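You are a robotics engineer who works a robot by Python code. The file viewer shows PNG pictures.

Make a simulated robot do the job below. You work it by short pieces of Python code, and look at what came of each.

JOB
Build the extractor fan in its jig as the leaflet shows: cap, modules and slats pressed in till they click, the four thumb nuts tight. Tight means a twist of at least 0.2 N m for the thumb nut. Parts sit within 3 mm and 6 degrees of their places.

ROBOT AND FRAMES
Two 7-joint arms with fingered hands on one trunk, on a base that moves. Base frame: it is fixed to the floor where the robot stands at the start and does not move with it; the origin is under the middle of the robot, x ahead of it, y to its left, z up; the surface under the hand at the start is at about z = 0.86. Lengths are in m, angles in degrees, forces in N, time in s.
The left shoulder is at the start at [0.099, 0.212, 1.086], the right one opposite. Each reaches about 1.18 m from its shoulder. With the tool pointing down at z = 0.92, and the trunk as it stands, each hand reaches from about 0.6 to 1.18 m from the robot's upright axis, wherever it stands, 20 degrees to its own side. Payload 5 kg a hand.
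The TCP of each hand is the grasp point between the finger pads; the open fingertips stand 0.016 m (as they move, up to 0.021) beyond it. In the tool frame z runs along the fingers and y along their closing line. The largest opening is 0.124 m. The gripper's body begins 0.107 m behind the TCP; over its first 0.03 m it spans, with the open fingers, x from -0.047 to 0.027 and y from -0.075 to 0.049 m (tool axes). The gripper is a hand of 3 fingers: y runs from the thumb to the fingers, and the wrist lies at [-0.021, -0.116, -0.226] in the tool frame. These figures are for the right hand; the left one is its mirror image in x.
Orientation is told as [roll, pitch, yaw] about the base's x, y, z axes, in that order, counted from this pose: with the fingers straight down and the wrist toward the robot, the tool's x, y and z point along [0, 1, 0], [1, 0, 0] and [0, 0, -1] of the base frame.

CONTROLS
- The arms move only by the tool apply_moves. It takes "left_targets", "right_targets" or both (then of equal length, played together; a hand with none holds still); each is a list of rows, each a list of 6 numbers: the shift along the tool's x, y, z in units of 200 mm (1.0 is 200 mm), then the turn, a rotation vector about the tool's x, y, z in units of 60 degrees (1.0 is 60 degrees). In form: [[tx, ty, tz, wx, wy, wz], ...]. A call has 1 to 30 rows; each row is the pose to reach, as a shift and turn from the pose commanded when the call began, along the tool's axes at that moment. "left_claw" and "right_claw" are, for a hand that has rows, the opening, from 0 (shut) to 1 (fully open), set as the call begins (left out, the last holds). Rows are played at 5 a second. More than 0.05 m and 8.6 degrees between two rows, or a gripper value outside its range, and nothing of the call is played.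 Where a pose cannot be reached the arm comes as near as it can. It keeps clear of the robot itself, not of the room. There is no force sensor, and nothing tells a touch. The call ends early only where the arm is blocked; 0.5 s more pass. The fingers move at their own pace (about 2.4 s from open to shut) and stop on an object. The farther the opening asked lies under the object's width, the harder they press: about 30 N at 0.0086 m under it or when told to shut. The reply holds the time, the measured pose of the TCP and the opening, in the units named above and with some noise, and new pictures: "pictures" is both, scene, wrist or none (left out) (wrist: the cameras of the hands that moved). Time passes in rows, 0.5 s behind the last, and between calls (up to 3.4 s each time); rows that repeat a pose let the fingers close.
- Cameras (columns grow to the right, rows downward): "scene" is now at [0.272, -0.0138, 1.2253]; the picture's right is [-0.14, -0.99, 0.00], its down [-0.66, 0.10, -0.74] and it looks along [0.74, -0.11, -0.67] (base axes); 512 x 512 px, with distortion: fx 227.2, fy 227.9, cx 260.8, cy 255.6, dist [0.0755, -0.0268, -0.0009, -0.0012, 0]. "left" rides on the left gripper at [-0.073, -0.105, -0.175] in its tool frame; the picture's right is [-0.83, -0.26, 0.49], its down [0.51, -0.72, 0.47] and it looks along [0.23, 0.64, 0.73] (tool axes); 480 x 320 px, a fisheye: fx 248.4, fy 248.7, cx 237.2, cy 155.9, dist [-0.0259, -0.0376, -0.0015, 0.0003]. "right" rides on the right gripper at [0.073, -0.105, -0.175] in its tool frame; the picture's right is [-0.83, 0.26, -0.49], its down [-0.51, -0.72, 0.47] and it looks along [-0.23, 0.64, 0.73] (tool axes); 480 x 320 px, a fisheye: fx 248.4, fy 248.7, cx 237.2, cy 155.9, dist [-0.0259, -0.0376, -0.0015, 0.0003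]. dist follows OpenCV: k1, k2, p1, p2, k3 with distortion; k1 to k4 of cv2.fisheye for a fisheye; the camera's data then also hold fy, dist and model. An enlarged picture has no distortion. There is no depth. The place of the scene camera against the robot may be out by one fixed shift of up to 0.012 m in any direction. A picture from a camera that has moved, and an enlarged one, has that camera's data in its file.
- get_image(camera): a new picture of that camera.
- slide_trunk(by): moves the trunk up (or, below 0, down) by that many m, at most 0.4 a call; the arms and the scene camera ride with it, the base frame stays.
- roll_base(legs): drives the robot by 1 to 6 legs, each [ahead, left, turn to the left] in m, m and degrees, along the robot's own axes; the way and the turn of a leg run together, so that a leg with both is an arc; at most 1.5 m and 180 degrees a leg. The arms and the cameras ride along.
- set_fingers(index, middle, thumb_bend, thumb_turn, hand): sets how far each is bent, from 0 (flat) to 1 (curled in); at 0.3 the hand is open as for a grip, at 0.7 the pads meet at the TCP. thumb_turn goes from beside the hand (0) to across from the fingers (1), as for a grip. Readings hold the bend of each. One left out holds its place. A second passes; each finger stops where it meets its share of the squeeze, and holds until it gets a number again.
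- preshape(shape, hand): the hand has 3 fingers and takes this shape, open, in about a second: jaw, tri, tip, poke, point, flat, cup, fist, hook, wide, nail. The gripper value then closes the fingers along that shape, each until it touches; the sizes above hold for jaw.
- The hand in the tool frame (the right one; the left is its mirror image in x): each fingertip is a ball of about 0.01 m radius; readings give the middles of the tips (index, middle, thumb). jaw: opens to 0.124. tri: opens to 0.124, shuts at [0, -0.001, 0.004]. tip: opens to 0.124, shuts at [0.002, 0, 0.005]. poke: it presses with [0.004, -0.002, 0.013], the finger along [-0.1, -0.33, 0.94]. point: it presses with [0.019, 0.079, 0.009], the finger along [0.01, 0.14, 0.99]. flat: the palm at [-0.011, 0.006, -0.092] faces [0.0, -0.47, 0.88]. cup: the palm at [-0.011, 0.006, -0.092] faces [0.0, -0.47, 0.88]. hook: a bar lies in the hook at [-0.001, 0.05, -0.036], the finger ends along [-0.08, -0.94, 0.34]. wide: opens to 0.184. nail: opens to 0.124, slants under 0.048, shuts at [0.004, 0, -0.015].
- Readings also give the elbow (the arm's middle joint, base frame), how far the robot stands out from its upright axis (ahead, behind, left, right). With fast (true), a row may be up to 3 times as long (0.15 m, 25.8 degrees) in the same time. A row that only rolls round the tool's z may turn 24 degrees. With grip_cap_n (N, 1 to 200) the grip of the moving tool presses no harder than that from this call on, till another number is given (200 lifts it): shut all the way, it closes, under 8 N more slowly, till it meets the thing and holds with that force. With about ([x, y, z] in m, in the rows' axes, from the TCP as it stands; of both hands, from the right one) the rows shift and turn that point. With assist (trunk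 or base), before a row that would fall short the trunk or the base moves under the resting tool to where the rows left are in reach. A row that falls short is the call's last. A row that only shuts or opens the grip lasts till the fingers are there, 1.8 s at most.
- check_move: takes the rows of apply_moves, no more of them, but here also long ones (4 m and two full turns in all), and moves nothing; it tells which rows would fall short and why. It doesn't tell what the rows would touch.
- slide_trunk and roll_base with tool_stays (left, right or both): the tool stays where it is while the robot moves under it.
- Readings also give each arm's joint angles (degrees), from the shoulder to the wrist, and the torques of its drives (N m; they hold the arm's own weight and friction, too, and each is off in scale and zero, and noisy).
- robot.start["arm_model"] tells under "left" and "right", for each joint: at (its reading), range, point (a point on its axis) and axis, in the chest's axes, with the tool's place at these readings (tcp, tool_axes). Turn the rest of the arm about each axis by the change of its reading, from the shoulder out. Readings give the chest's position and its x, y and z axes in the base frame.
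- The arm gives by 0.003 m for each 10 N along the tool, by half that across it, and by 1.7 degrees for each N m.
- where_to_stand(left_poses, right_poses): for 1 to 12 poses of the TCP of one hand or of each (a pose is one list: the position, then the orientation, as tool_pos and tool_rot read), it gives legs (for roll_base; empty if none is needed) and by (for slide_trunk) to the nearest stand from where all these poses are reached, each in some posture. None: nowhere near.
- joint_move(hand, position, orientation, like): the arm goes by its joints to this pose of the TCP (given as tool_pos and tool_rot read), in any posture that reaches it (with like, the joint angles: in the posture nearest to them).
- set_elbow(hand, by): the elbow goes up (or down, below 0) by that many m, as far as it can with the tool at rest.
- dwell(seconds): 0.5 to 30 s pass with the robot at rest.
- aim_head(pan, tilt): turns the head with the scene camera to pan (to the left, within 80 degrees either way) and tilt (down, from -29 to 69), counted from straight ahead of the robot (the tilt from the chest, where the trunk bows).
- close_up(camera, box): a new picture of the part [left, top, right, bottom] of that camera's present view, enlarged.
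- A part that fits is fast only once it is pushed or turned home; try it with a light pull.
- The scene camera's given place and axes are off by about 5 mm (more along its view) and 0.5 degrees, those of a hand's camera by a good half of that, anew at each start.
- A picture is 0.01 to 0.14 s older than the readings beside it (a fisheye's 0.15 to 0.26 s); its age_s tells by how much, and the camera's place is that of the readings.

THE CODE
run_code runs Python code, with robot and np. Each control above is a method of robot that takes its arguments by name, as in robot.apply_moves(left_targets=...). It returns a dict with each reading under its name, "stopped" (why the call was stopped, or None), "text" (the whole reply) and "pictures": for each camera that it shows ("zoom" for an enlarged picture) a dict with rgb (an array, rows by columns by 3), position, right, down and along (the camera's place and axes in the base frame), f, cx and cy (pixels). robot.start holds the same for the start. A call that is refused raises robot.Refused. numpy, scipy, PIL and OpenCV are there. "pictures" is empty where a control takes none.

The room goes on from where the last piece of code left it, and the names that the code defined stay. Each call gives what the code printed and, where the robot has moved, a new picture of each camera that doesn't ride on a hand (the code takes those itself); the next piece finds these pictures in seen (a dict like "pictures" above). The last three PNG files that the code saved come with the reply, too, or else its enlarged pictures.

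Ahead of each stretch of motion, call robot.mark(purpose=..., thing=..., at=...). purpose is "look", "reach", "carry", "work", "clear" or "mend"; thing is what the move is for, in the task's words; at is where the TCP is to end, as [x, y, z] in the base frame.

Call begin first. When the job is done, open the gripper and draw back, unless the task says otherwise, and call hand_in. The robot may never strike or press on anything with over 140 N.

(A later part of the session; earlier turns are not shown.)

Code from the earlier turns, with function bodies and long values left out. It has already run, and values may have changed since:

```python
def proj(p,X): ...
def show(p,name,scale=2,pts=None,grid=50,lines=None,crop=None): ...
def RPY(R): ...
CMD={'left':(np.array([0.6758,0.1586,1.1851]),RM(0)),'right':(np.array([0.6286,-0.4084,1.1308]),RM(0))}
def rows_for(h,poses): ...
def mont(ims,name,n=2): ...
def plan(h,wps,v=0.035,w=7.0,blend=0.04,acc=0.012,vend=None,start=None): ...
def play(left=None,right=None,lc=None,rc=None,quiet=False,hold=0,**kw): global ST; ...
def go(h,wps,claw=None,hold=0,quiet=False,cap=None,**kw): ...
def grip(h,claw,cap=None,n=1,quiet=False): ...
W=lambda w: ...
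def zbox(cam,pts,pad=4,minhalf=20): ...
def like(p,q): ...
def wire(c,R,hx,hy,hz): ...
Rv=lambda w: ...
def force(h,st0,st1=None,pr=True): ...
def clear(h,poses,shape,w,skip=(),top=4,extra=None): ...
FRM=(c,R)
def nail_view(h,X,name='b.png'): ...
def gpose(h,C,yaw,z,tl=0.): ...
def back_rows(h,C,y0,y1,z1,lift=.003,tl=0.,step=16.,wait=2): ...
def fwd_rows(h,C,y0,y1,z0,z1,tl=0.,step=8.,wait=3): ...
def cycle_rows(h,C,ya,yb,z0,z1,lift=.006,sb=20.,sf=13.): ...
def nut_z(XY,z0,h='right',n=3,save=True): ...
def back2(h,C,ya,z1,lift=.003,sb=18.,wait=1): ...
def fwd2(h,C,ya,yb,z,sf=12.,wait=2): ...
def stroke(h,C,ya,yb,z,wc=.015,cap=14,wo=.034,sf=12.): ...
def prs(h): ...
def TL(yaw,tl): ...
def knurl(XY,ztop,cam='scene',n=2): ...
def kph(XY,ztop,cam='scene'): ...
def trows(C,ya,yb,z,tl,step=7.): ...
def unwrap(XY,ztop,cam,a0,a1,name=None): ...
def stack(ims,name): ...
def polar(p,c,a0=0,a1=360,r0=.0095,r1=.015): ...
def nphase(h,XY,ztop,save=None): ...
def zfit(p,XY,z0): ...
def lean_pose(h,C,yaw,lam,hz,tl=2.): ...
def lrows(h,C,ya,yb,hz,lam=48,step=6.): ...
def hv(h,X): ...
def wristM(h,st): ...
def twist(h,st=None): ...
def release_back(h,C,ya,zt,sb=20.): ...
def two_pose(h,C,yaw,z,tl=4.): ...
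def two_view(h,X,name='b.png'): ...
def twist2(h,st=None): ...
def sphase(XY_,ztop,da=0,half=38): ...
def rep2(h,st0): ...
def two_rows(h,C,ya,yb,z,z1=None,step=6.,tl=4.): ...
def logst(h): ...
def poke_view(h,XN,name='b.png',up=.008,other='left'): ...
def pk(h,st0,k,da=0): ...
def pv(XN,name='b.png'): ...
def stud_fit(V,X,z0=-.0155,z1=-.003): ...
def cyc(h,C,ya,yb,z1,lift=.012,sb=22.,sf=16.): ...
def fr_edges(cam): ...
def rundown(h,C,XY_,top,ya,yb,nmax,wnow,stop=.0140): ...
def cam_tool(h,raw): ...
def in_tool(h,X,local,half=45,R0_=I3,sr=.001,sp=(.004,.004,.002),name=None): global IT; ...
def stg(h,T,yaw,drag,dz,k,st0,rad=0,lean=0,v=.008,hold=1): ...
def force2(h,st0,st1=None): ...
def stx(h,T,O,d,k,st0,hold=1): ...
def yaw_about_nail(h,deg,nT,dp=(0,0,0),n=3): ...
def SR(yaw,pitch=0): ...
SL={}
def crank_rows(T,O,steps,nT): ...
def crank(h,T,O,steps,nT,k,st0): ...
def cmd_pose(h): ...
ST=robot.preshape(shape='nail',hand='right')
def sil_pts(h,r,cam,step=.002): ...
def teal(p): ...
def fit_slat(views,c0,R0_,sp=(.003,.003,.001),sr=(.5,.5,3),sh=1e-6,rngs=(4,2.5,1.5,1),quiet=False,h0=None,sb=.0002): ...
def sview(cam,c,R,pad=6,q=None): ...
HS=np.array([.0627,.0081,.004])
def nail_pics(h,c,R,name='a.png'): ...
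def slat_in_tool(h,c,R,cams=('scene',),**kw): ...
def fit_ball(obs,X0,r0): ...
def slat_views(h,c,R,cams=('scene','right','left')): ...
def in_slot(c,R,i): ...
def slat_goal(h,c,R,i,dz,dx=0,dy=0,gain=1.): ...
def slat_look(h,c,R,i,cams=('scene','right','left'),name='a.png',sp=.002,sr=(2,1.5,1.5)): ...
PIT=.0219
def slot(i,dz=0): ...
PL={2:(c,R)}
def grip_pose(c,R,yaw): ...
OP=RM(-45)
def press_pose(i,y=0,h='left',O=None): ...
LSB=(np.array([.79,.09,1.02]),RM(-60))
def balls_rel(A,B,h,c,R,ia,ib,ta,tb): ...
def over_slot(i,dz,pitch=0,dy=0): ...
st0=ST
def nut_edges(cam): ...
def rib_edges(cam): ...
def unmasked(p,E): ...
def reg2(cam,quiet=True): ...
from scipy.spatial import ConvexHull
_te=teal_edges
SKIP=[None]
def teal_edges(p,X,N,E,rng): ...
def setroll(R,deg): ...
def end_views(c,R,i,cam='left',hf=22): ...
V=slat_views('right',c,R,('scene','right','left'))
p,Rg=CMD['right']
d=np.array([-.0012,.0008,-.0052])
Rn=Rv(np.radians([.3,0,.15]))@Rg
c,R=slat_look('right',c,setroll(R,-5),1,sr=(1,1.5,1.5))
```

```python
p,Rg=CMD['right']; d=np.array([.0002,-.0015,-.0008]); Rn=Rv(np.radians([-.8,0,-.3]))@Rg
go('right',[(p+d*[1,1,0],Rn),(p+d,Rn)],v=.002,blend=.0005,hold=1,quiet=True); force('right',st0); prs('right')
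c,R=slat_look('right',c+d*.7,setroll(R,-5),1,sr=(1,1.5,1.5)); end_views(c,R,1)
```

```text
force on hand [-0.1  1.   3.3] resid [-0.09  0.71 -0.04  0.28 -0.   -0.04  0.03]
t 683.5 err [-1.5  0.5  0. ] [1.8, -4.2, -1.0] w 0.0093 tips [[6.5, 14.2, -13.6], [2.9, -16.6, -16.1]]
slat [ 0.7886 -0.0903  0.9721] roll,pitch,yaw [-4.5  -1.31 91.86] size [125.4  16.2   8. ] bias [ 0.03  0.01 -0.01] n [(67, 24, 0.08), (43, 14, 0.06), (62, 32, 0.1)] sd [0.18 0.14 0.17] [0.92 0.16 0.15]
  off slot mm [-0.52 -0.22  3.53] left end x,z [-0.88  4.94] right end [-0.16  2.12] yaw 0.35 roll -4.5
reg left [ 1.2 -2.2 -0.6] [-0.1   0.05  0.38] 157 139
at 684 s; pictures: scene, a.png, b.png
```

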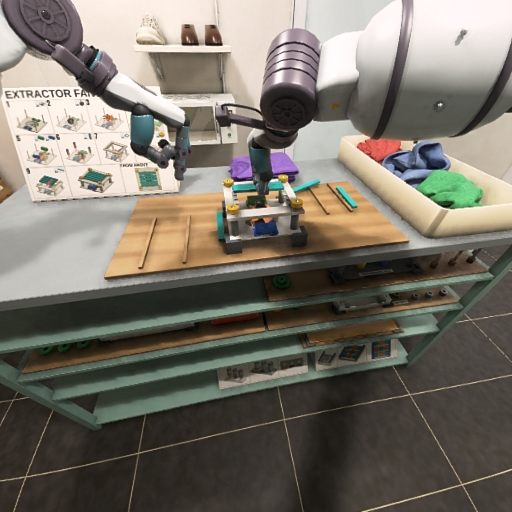

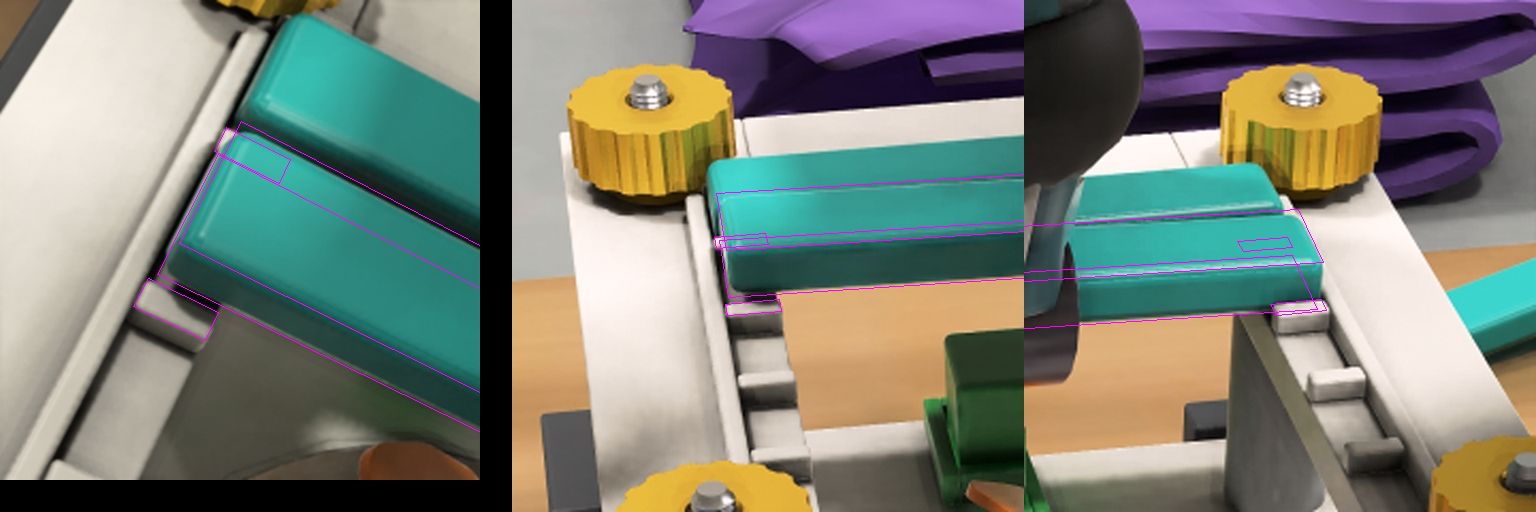

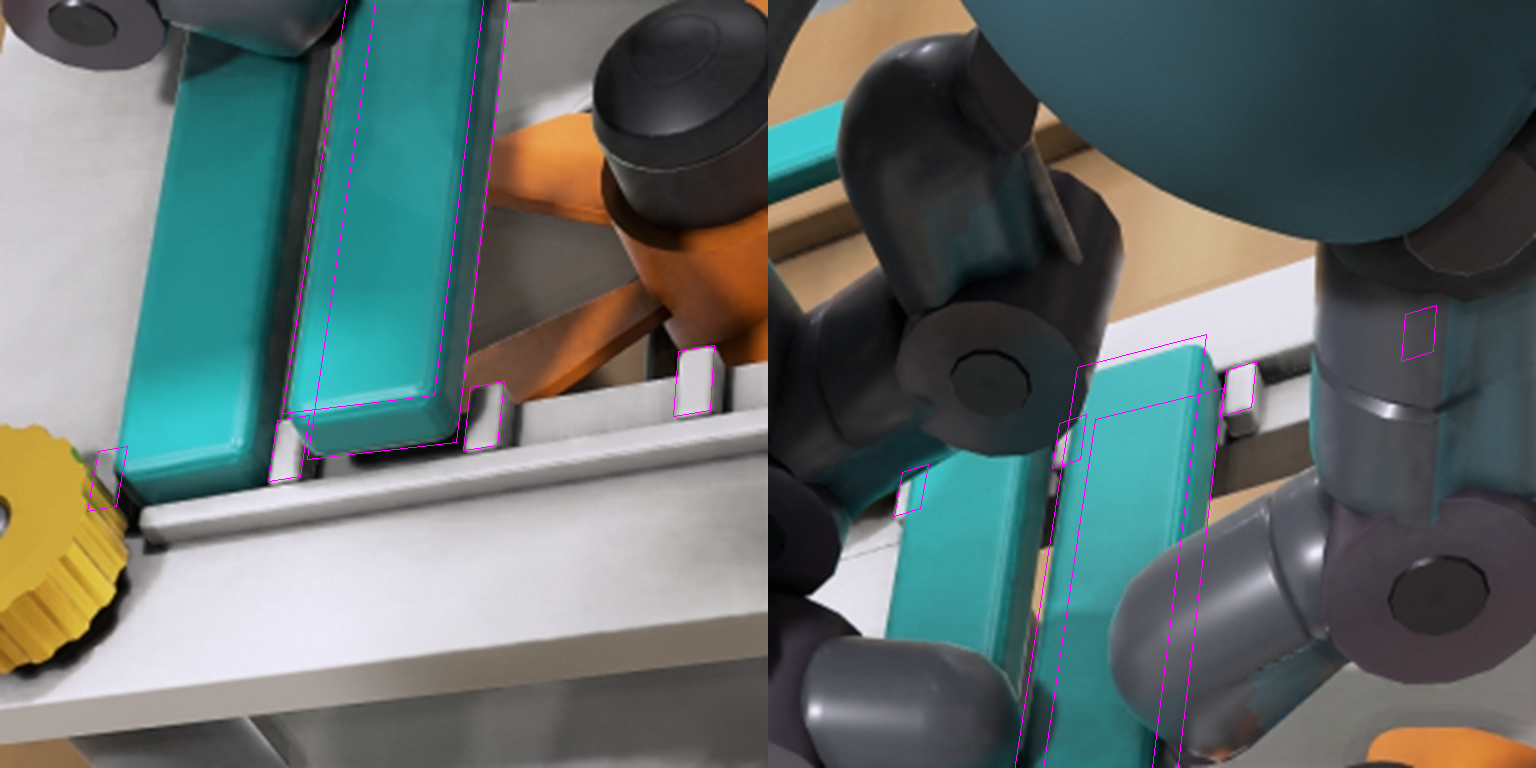

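```python
p,Rg=CMD['right']; d=np.array([.0010,.0001,-.0003]); Rn=Rv(np.radians([-.5,0,-.4]))@Rg
go('right',[(p+d,Rn)],v=.002,hold=1,quiet=True); force('right',st0); prs('right')
c,R=slat_look('right',c+d*.5,setroll(R,-5),1,sr=(1,1.5,1.5)); end_views(c,R,1)
```

```text
force on hand [-0.7 -0.4  4.2] resid [-0.59 -0.13  0.33 -0.33  0.04  0.07  0.08]
t 684.0 err [-3.3  0.   0.4] [1.4, -4.3, -1.5] w 0.0098 tips [[6.5, 14.2, -13.6], [2.9, -16.6, -16.1]]
slat [ 0.7882 -0.0899  0.9725] roll,pitch,yaw [-4.88 -1.53 92.01] size [125.4  16.2   8. ] bias [-0.06 -0.12 -0.11] n [(63, 24, 0.14), (43, 14, 0.09), (65, 32, 0.12)] sd [0.17 0.18 0.2 ] [0.88 0.17 0.14]
  off slot mm [-0.87  0.19  3.92] left end x,z [-1.39  5.55] right end [-0.34  2.28] yaw 0.51 roll -4.8
reg left [ 1.3 -1.9 -0.7] [-0.1   0.07  0.37] 157 140
at 684 s; pictures: scene, a.png, b.png
```

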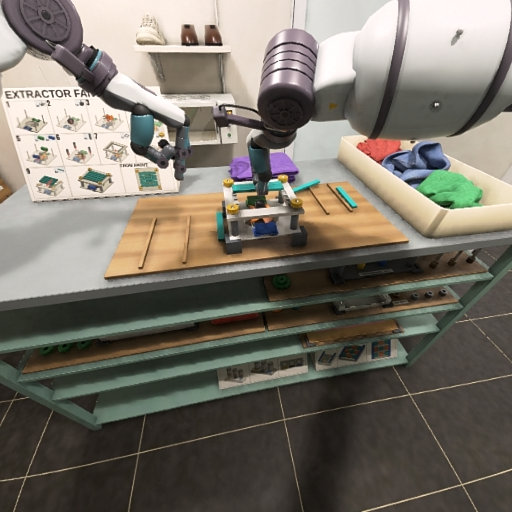

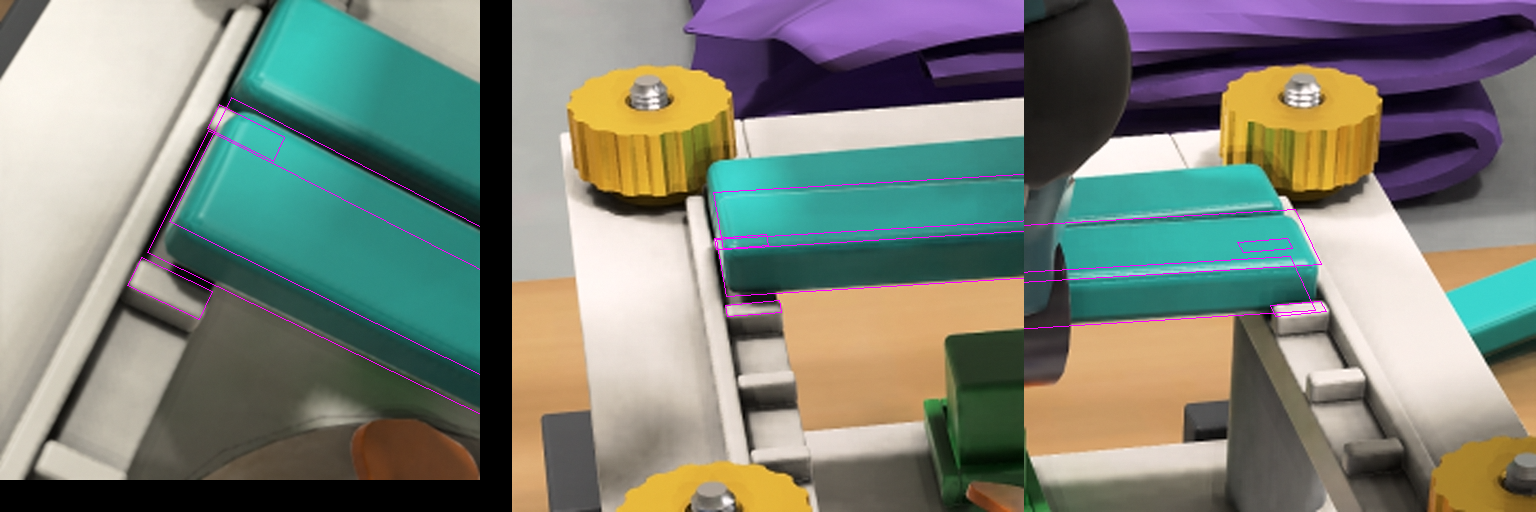

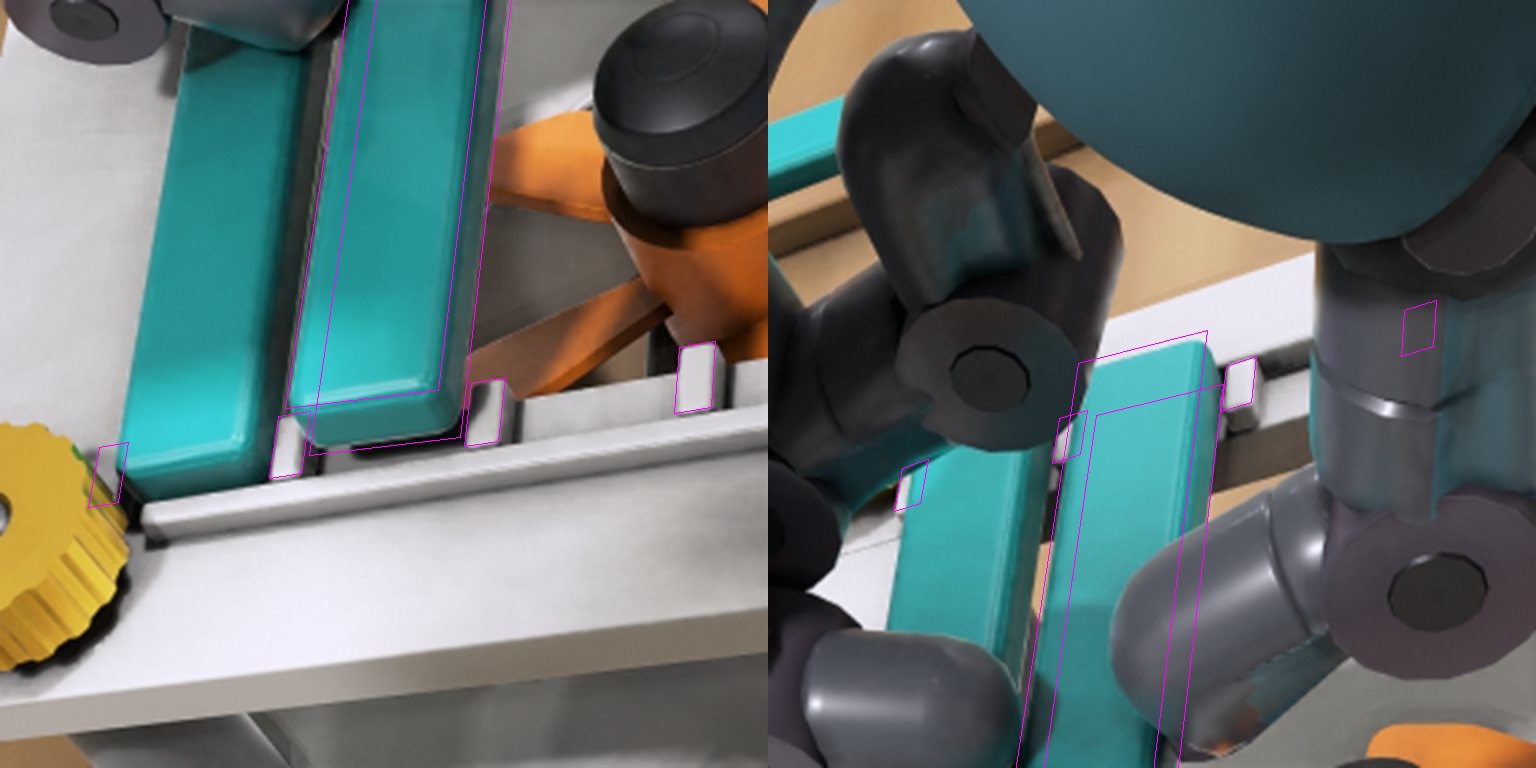

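```python
p,Rg=CMD['right']; d=np.array([.0014,0,.0005]); Rn=Rv(np.radians([0,0,-.5]))@Rg
go('right',[(p+d,Rn)],v=.002,hold=1,quiet=True); force('right',st0); prs('right')
c,R=slat_look('right',c+[.0005,0,-.0003],setroll(R,-5),1,sr=(1,1.5,1.5)); end_views(c,R,1)
```

```text
force on hand [-2.4  0.1  2.9] resid [-0.5  -0.27  0.31 -0.42  0.04  0.04  0.02]
t 684.6 err [-1.8  1.   0.6] [1.5, -4.2, -1.9] w 0.0098 tips [[6.5, 14.2, -13.6], [2.6, -18.0, -16.6]]
slat [ 0.7897 -0.0899  0.9721] roll,pitch,yaw [-4.42 -1.34 91.37] size [125.4  16.2   8. ] bias [-0.07 -0.12 -0.04] n [(67, 22, 0.06), (42, 13, 0.09), (60, 30, 0.09)] sd [0.21 0.19 0.21] [0.87 0.16 0.15]
  off slot mm [0.63 0.15 3.58] left end x,z [0.77 5.02] right end [0.49 2.14] yaw -0.13 roll -4.4
reg left [ 1.1 -2.  -0.7] [-0.09  0.05  0.38] 156 131
at 685 s; pictures: scene, a.png, b.png
```

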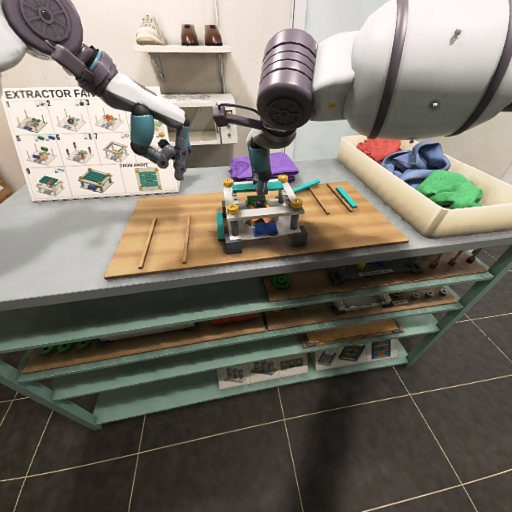

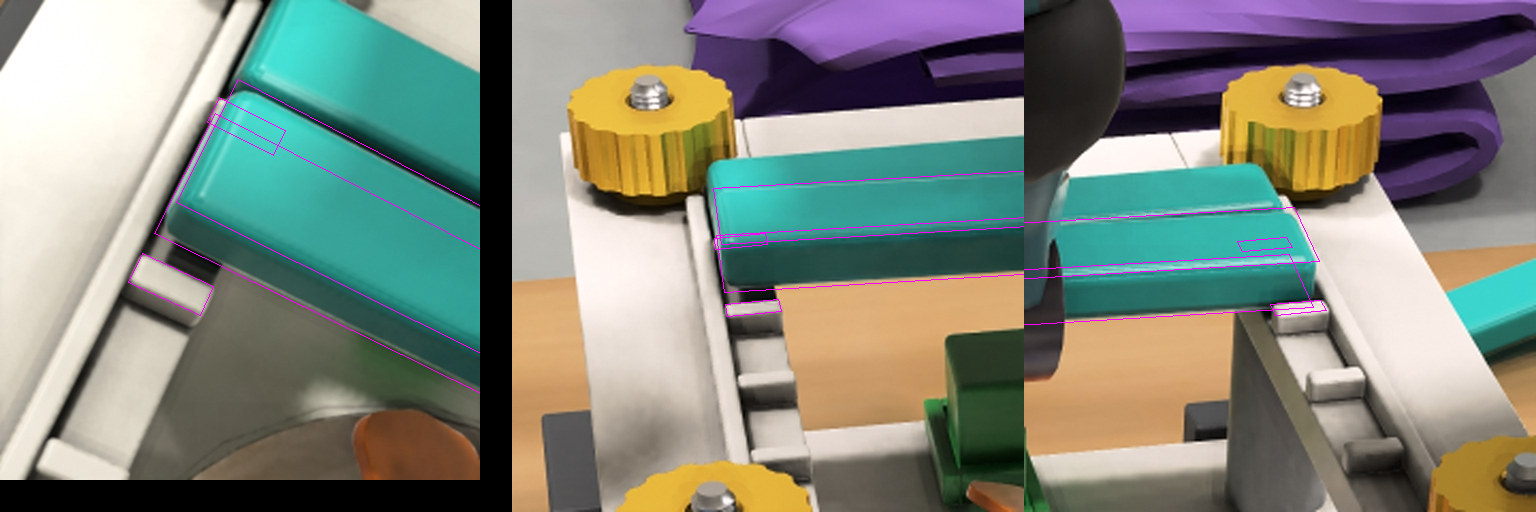

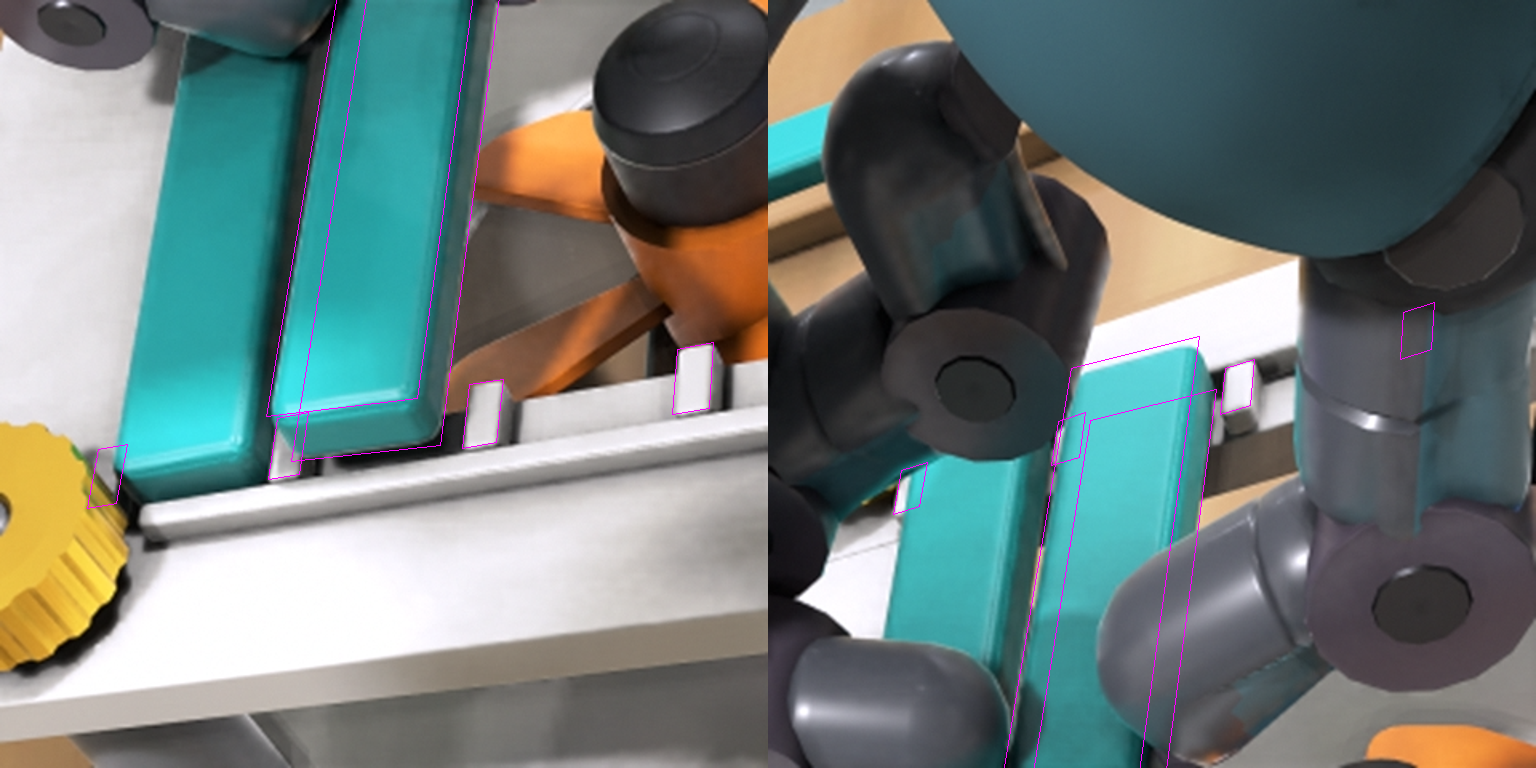

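```python
p,Rg=CMD['right']; d=np.array([-.0016,-.0002,-.0003])
go('right',[(p+d,Rg)],v=.002,hold=1,quiet=True); force('right',st0); prs('right')
c,R=slat_look('right',c+[-.0004,0,0],setroll(R,-5),1,sr=(1,1.5,1.5))
```

```text
force on hand [-0.2  1.8  3. ] resid [ 0.02 -0.12  0.12 -0.75  0.09  0.   -0.  ]
t 685.2 err [-0.6  0.7  0.9] [1.3, -4.3, -1.9] w 0.0098 tips [[6.5, 14.2, -13.6], [2.6, -18.0, -16.6]]
slat [ 0.7897 -0.0901  0.9722] roll,pitch,yaw [-4.54 -1.46 91.29] size [125.4  16.2   8. ] bias [-0.06 -0.11 -0.11] n [(65, 22, 0.08), (41, 12, 0.1), (60, 30, 0.1)] sd [0.2  0.19 0.21] [0.86 0.16 0.15]
  off slot mm [ 0.61 -0.13  3.6 ] left end x,z [0.83 5.17] right end [0.39 2.04] yaw -0.21 roll -4.5
at 685 s; pictures: scene, a.png
```

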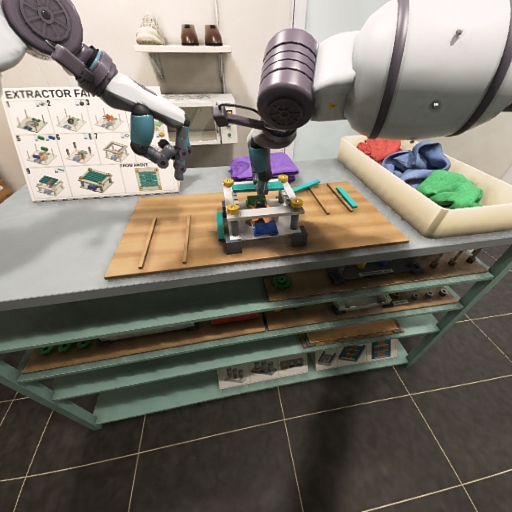

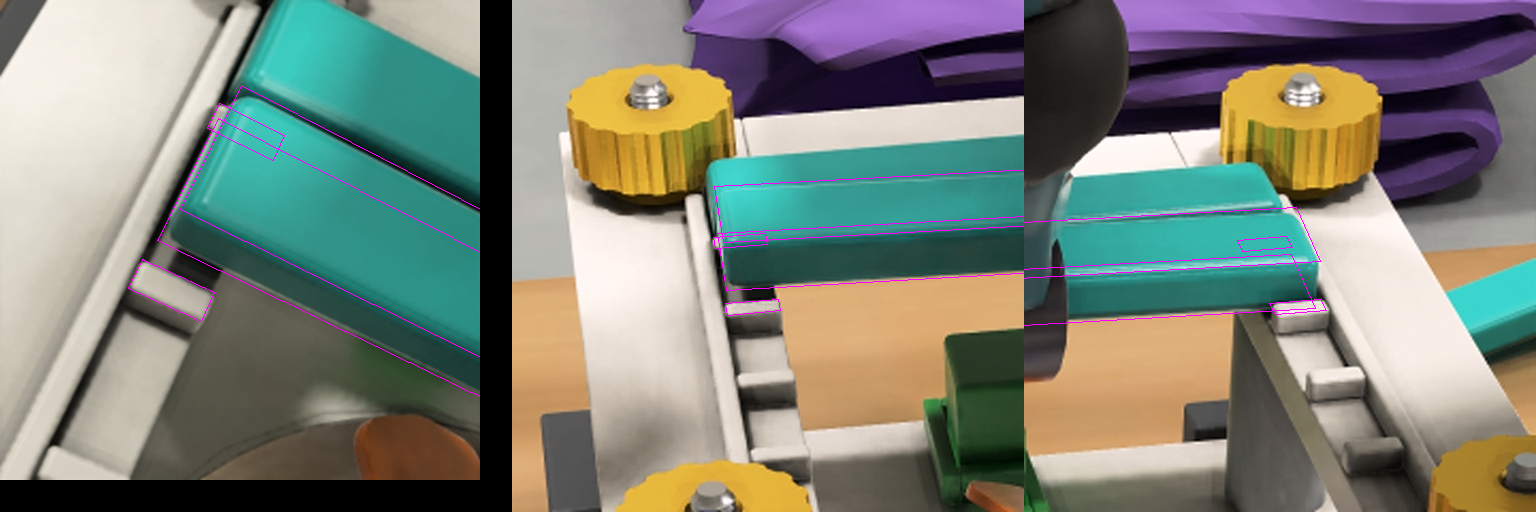

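```python
p,Rg=CMD['right']; Rn=Rv(np.radians([0,0,.5]))@Rg; p=p+[-.0005,0,.0008]
go('right',[(p,Rn)],v=.002,quiet=True)
robot.mark(purpose='clear',thing='slat 2',at=(p+[0,0,.04]).tolist())
go('right',[(p+[0,0,.001],Rn)],claw=W(.020),v=.002,hold=2,quiet=True,cap=200); prs('right')
c,R=slat_look('right',slot(1,.002)[0],slot(1)[1],1,sr=(3,1.5,1))
```

```text
t 687.0 err [-1.3 -1.4  0.6] [1.1, -4.1, -1.5] w 0.0183 tips [[5.6, 19.8, -14.0], [3.4, -20.8, -16.6]]
slat [ 0.7887 -0.0899  0.9705] roll,pitch,yaw [-0.39 -0.13 91.58] size [125.4  16.2   8. ] bias [ 0.01 -0.12  0.01] n [(69, 29, 0.1), (47, 17, 0.07), (94, 34, 0.08)] sd [0.13 0.13 0.18] [1.42 0.15 0.12]
  off slot mm [-0.34  0.1   1.95] left end x,z [-0.42  2.14] right end [-0.27  1.75] yaw 0.07 roll -0.4
at 687 s; pictures: scene, a.png
```

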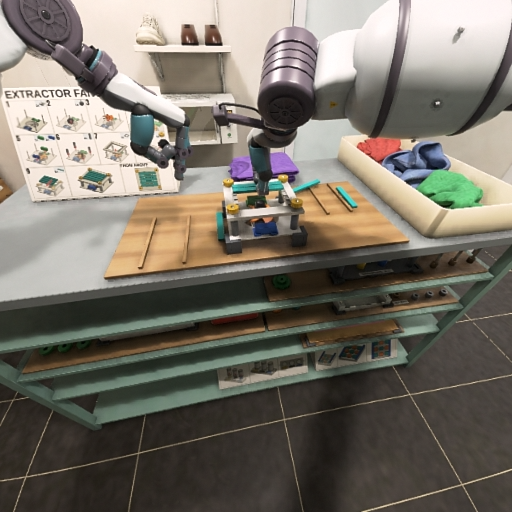

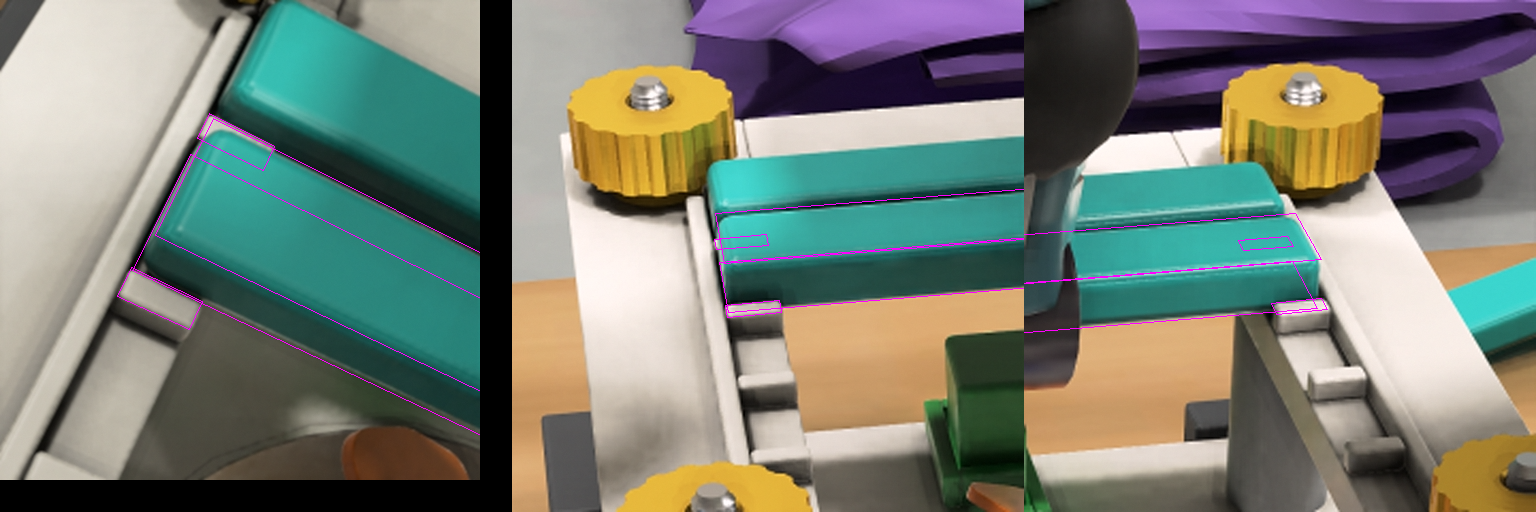

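```python
PL[1]=(c,R)
V=[sview('scene',*SL['S4'][:2])]; c4,R4=fit_slat(V,np.array([.9566,-.2628,.8832]),SR(-68.5,5.2),sp=(.002,.002,.0005),sr=(.5,.3,1.5)); SL['S4']=(c4,R4,HS)
GT=np.array([.0036,-.0003,-.0035])
g4=grip_pose(c4,R4,20); print(g4[0],RPY(g4[1]))
p,Rn=CMD['right']; pr_=press_pose(1,.052)
robot.mark(purpose='reach',thing='slat 3 (right hand), slat 2 to press (left hand)',at=g4[0].tolist())
Rp=plan('right',[(p+[0,0,.02],Rn,.012),(p+[.015,-.02,.05],0),(np.r_[.93,-.24,1.0],g4[1]),(g4[0]+[0,0,.05],g4[1]),(g4[0]+[0,0,.012],g4[1],.012)],blend=.03)
Lp=[CMD['left']]*8+plan('left',[(pr_+[0,.02,.035],OP),(pr_+[0,0,.008],OP,.015)],blend=.02)
print(len(Rp),len(Lp),clear('right',Rp[2:],'nail',.021,skip=('S3','S1','S4','board')))
n=max(len(Rp),len(Lp)); print(robot.check_move(left_targets=rows_for('left',(Lp+[Lp[-1]]*n)[:n]),right_targets=rows_for('right',(Rp+[Rp[-1]]*n)[:n]))['text'].split('\n')[0])
play(left=Lp,right=Rp,hold=1,grip_cap_n=200,quiet=True); prs('left'); prs('right')
def heights(ii,cams=('scene','left'),name='a.png'):
    V={cm:reg2(cm) for cm in cams}
    for i in ii:
        SKIP[0]=i; c,R=PL[i]; c,R=fit_slat([sview(cm,c,R,q=V[cm]) for cm in cams],c,setroll(R,0),sp=(.0007,.001,.0015),sr=(.5,1.5,.5),rngs=(2,1.3,.8),quiet=True); print(i,end=''); in_slot(c,R,i); PL[i]=(c,R)
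    SKIP[0]=None; i=np.mean(ii)
    mont([show(like(zbox('scene',[slot(i)[0]+FRM[1]@np.array([0,.05*s,.002])],minhalf=10),V['scene']),None,1.5,grid=0) for s in(1,-1)],name)
heights([2,1]); heights([2,1],('scene',))
```

```text
slat [ 0.9558 -0.2632  0.8831] roll,pitch,yaw [ -0.1   -5.15 -69.17] size [125.4  16.2   8. ] bias [-0.25] n [(108, 17, 0.04)] sd [0.92 0.55 0.44] [0.49 0.28 0.44]
[ 0.9575 -0.2668  0.8799] [-5.1458  0.     20.8288]
15 15 battR0 0.9 (row 12, [ 0.    -0.022  0.006]); nutBR 15.8 (row 3, [ 0.    -0.024  0.011]); studBR 17.9 (row 2, [ 0.    -0.024  0.011]); frameB 24.9 (row 0, [0.003 0.024 0.011])
every row is in reach
t 690.7 err [-1.   0.2  2.5] [0.1, 0.0, -44.8] w 0.0 tips [[-4.6, 2.5, 3.4], [-8.0, -3.5, -50.6]]
t 690.7 err [-0.5  2.5 -0.2] [-5.2, 0.1, 21.0] w 0.0196 tips [[5.6, 19.8, -14.0], [1.9, -21.4, -15.6]]
2  off slot mm [-0.15  0.12  0.99] left end x,z [-0.54  1.05] right end [0.23 0.93] yaw 0.38 roll 0.0
1  off slot mm [-0.59  0.31  2.18] left end x,z [-0.46  2.25] right end [-0.72  2.11] yaw -0.13 roll 0.1
2  off slot mm [-0.16  0.01  1.07] left end x,z [-0.57  1.13] right end [0.25 1.01] yaw 0.40 roll 0.0
1  off slot mm [-0.6   0.25  2.16] left end x,z [-0.47  2.19] right end [-0.73  2.13] yaw -0.13 roll 0.0
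at 691 s; pictures: scene, a.png
```

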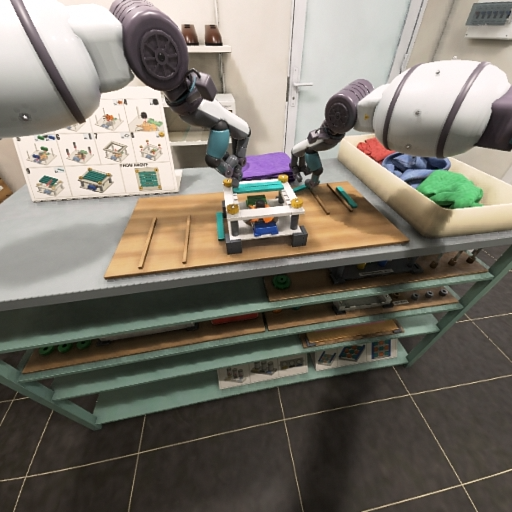

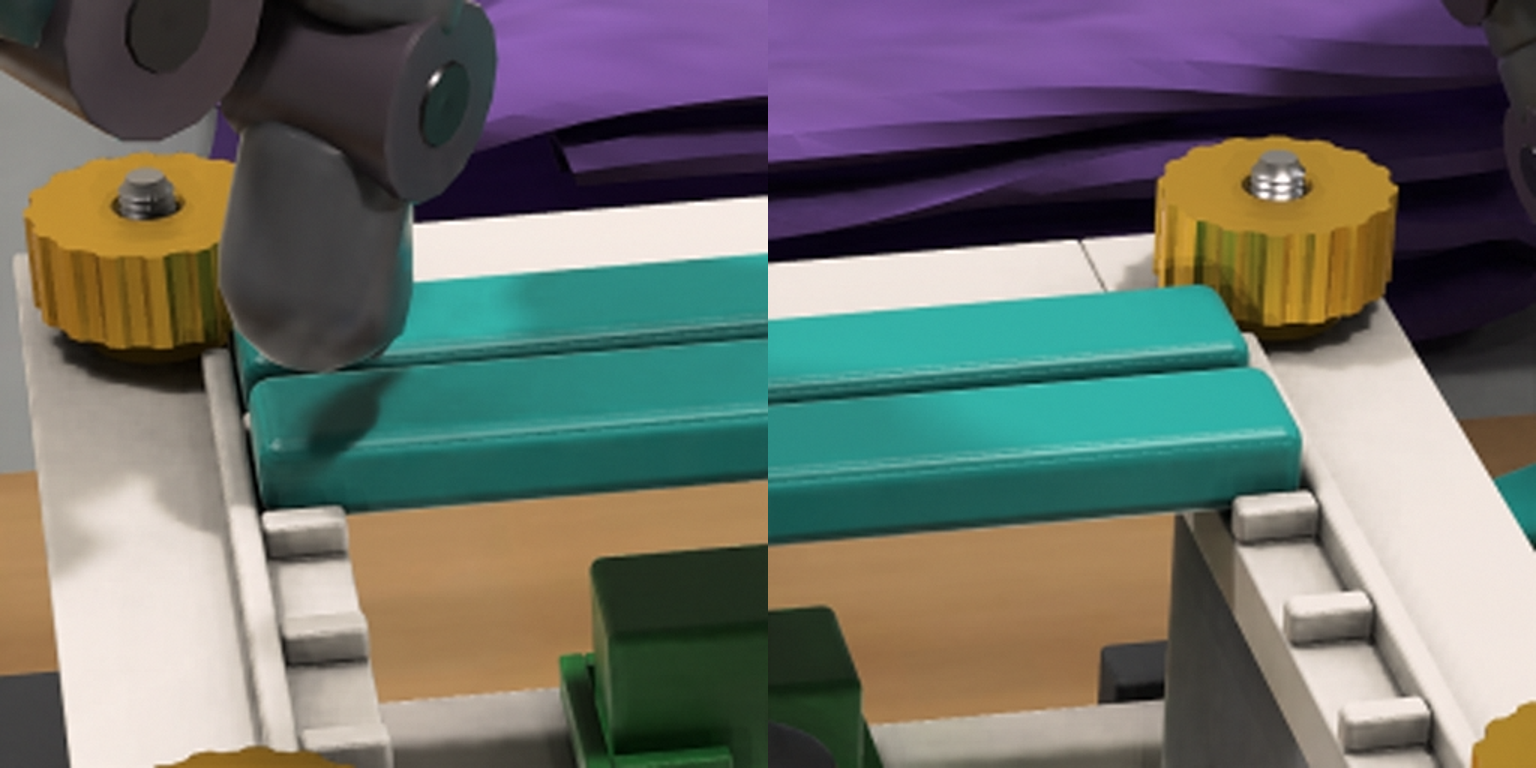

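```python
robot.mark(purpose='work',thing='slat 2 (press till it clicks)',at=pr_.tolist())
stF=ST
go('left',[(pr_+[.001,0,-.007],OP)],v=.008,hold=1,quiet=True,cap=200); print(force2('left',stF)[0].round(1)); heights([1],('scene',))
go('left',[(pr_+[.003,0,-.021],OP)],v=.008,hold=1,quiet=True,cap=200); print(force2('left',stF)[0].round(1)); heights([2,1],('scene',))
```

```text
[ 1.4 -3.1 12.5]
1  off slot mm [-0.72  0.34  1.22] left end x,z [-0.58  0.83] right end [-0.85  1.61] yaw -0.13 roll 0.0
[-1.7 -2.  31.4]
2  off slot mm [-0.15  0.05  1.13] left end x,z [-0.58  1.22] right end [0.28 1.04] yaw 0.42 roll 0.0
1  off slot mm [-0.78  0.3   1.21] left end x,z [-0.62  0.65] right end [-0.94  1.78] yaw -0.15 roll 0.0
at 693 s; pictures: scene, a.png
```

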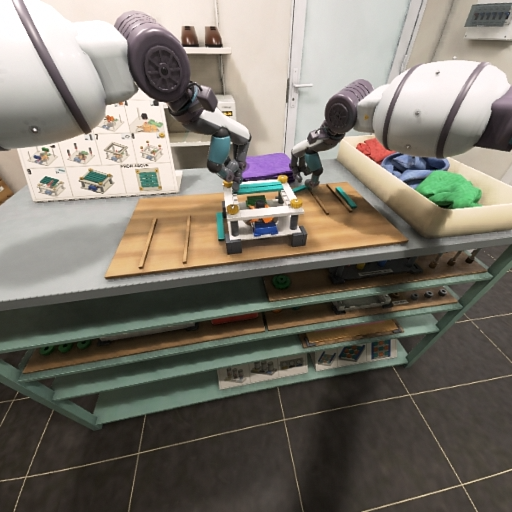

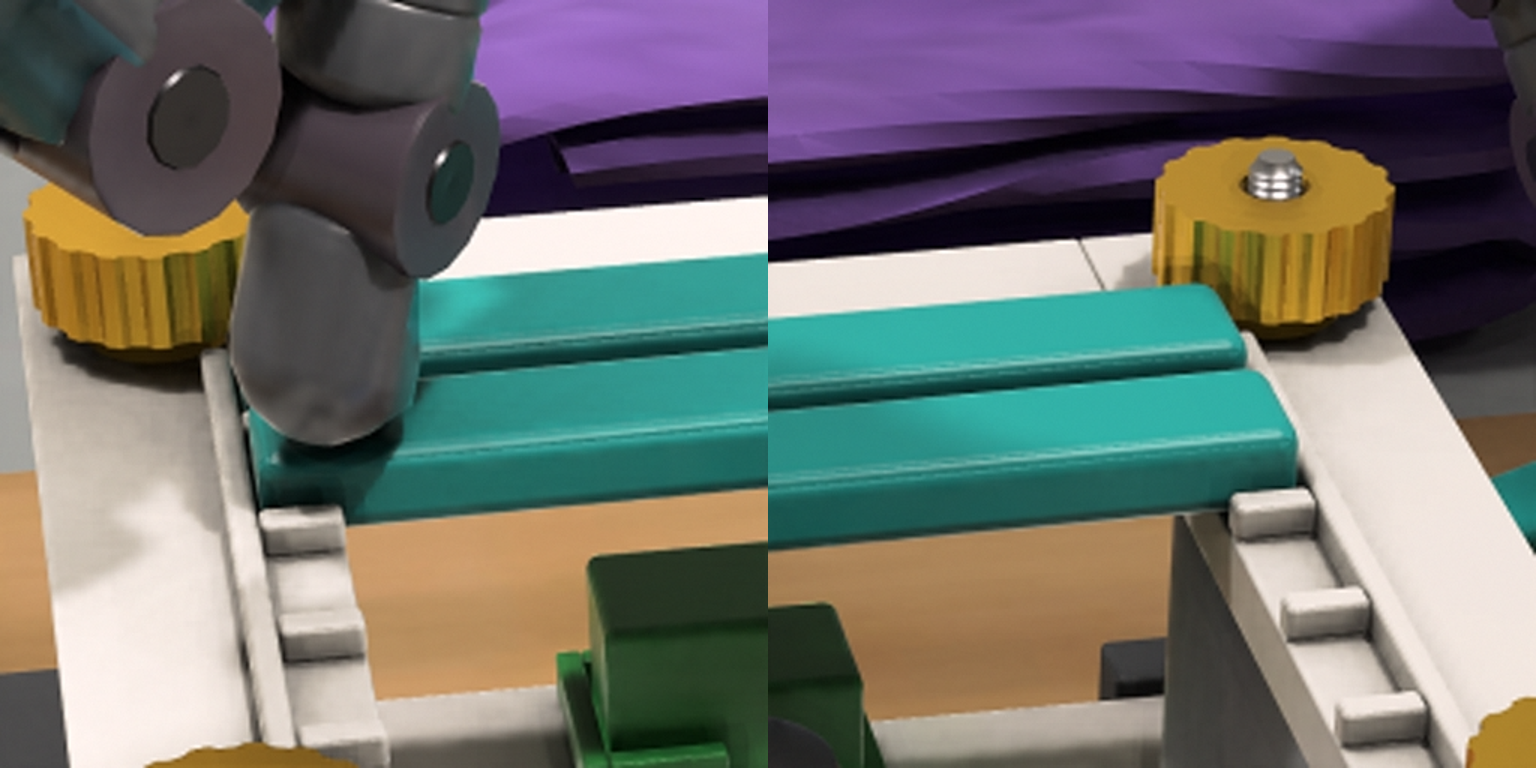

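```python
robot.mark(purpose='clear',thing='slat 2',at=LSB[0].tolist())
go('left',[(pr_+[0,0,.02],OP,.02),(pr_+[0,.03,.04],OP),LSB],blend=.02,quiet=True,hold=1)
heights([2,1]); heights([2,1],('scene',))
c,R,pos,Rh=slat_in_tool('right',*SL['S4'][:2]); SL['S4']=(c,R,HS)
A,B=nail_pics('right',c,R,'b.png')
```

```text
2  off slot mm [-0.01 -0.06  1.03] left end x,z [-0.53  1.31] right end [0.51 0.76] yaw 0.51 roll -0.1
1  off slot mm [ 0.05 -0.07  0.79] left end x,z [0.1  1.09] right end [-0.    0.49] yaw -0.05 roll -0.0
2  off slot mm [ 0.04 -0.07  0.97] left end x,z [-0.53  1.12] right end [0.6  0.82] yaw 0.55 roll 0.0
1  off slot mm [0.06 0.08 0.76] left end x,z [0.13 0.84] right end [-0.    0.67] yaw -0.07 roll 0.0
slat [ 0.9579 -0.2637  0.8821] roll,pitch,yaw [ -0.24  -5.51 -69.33] size [125.4  16.2   8. ] bias [ 0.12 -0.2 ] n [(77, 17, 0.07), (41, 7, 0.11)] sd [0.21 0.14 0.23] [0.49 0.28 0.23]
  in tool mm [0.7 0.6 7.7] long axis [-1.    -0.004 -0.007] up [ 0.007  0.005 -1.   ]
at 695 s; pictures: scene, a.png, b.png
```

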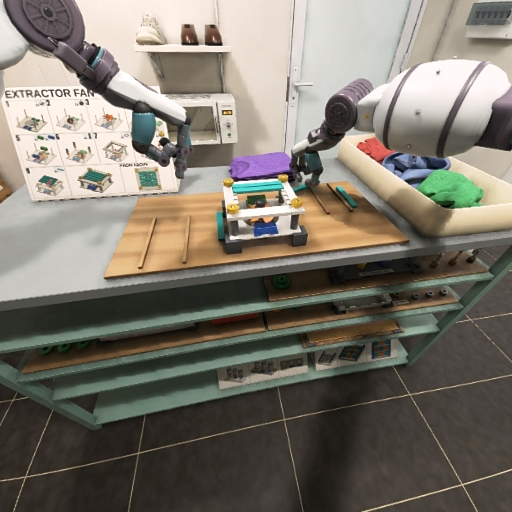

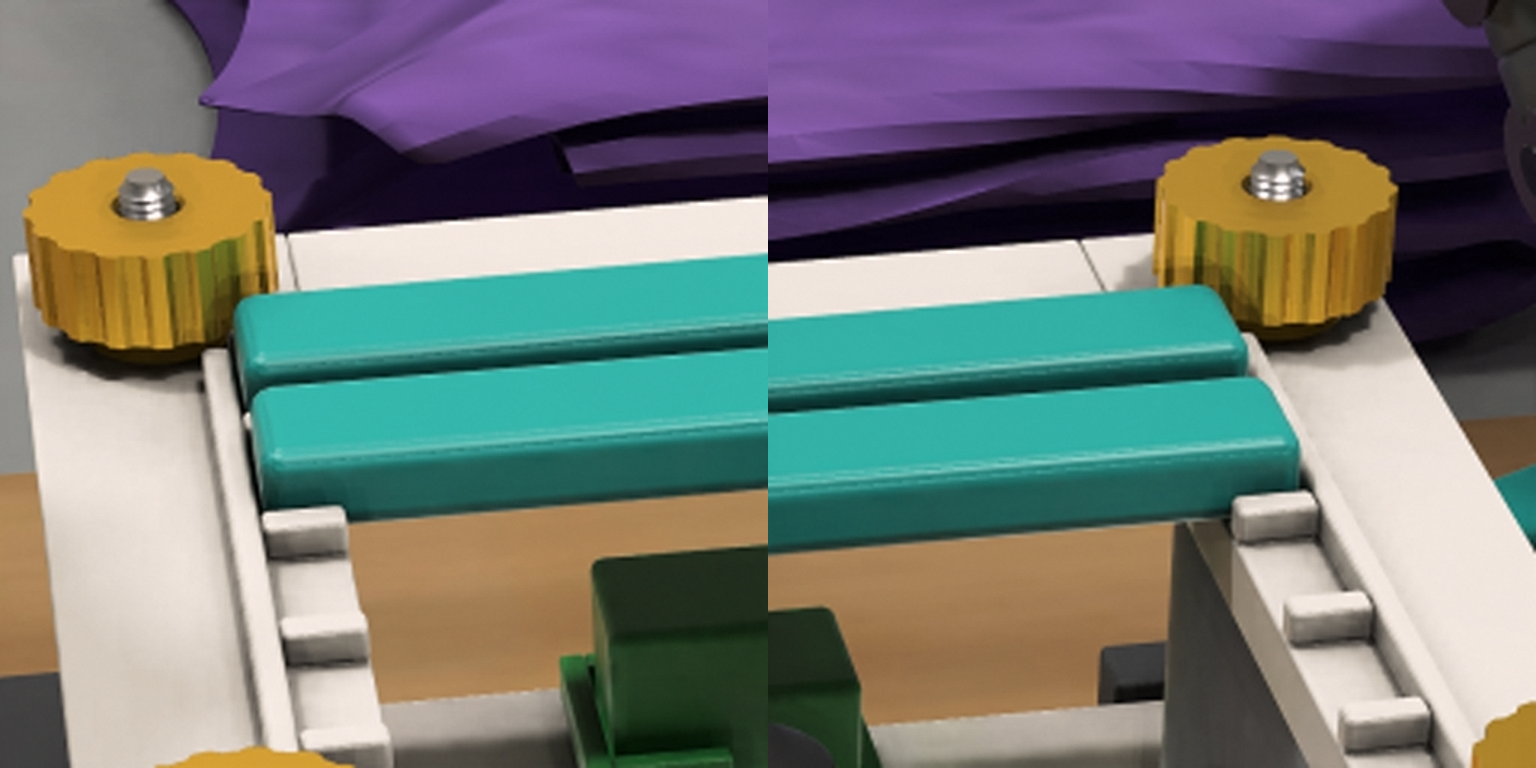

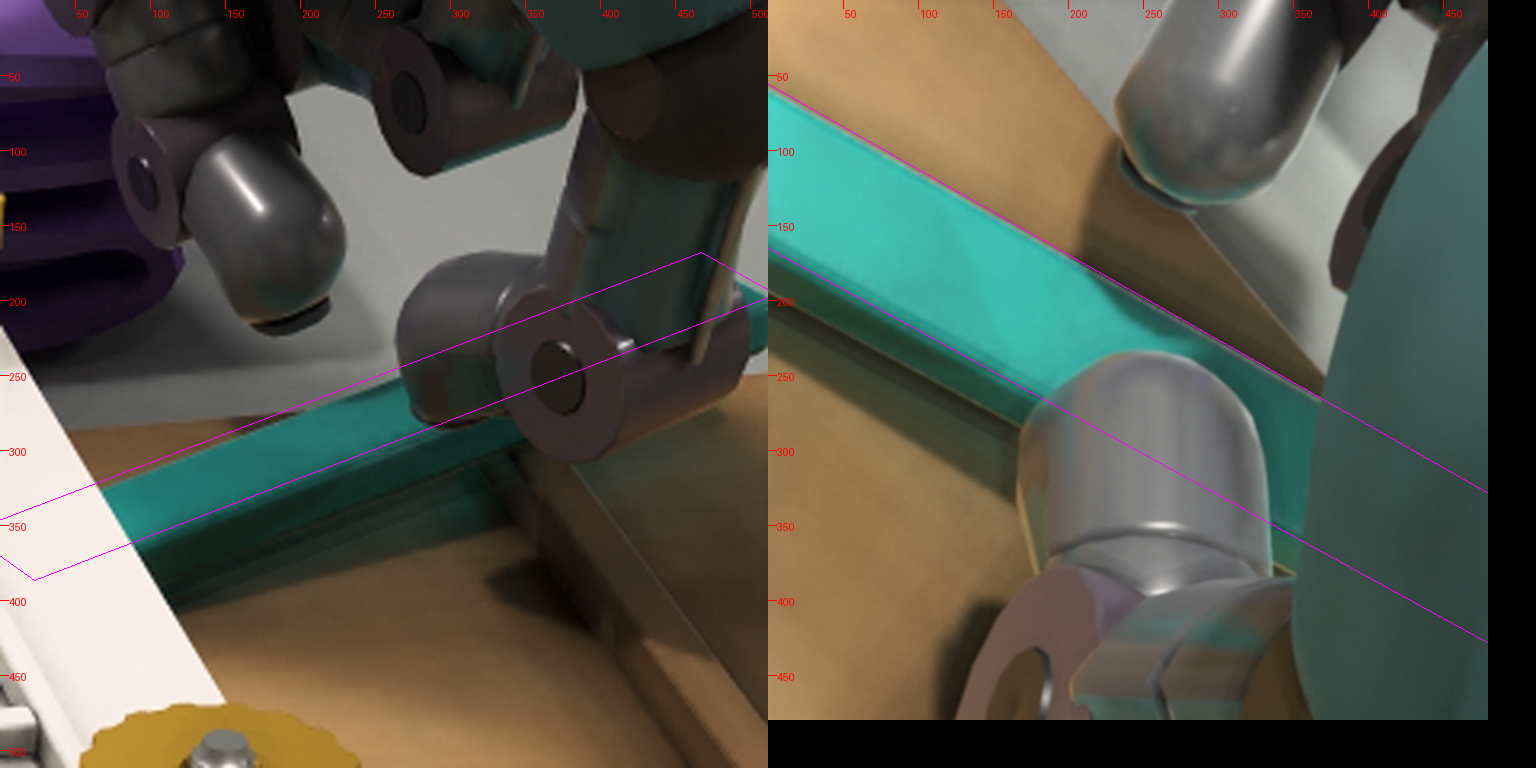

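```python
p,Rg=CMD['right']; tg=p+Rg@np.array([-2.2,1.2,10.8])*1e-3
robot.mark(purpose='reach',thing='slat 3',at=tg.tolist())
go('right',[(tg,Rg)],v=.005,hold=0,quiet=True); st0=ST
grip('right',0,cap=7,n=1,quiet=True); prs('right'); force('right',st0)
c,R,pos,Rh=slat_in_tool('right',c,R)
A,B=nail_pics('right',c,R)
```

```text
t 697.2 err [-1.   1.7  0.9] [-5.1, 0.0, 20.9] w 0.0083 tips [[5.7, 13.6, -12.9], [2.8, -17.8, -16.2]]
force on hand [0.7 0.1 0.6] resid [ 0.73 -0.07 -0.43 -0.08 -0.01  0.01  0.09]
slat [ 0.9572 -0.2633  0.8816] roll,pitch,yaw [ -0.4   -5.98 -68.56] size [125.4  16.2   8. ] bias [ 0.27 -0.06] n [(67, 17, 0.08), (32, 9, 0.1)] sd [0.29 0.16 0.33] [0.49 0.26 0.25]
  in tool mm [ 3.  -0.7 -0.6] long axis [-1.     0.009 -0.015] up [ 0.015  0.006 -1.   ]
at 697 s; pictures: scene, a.png
```

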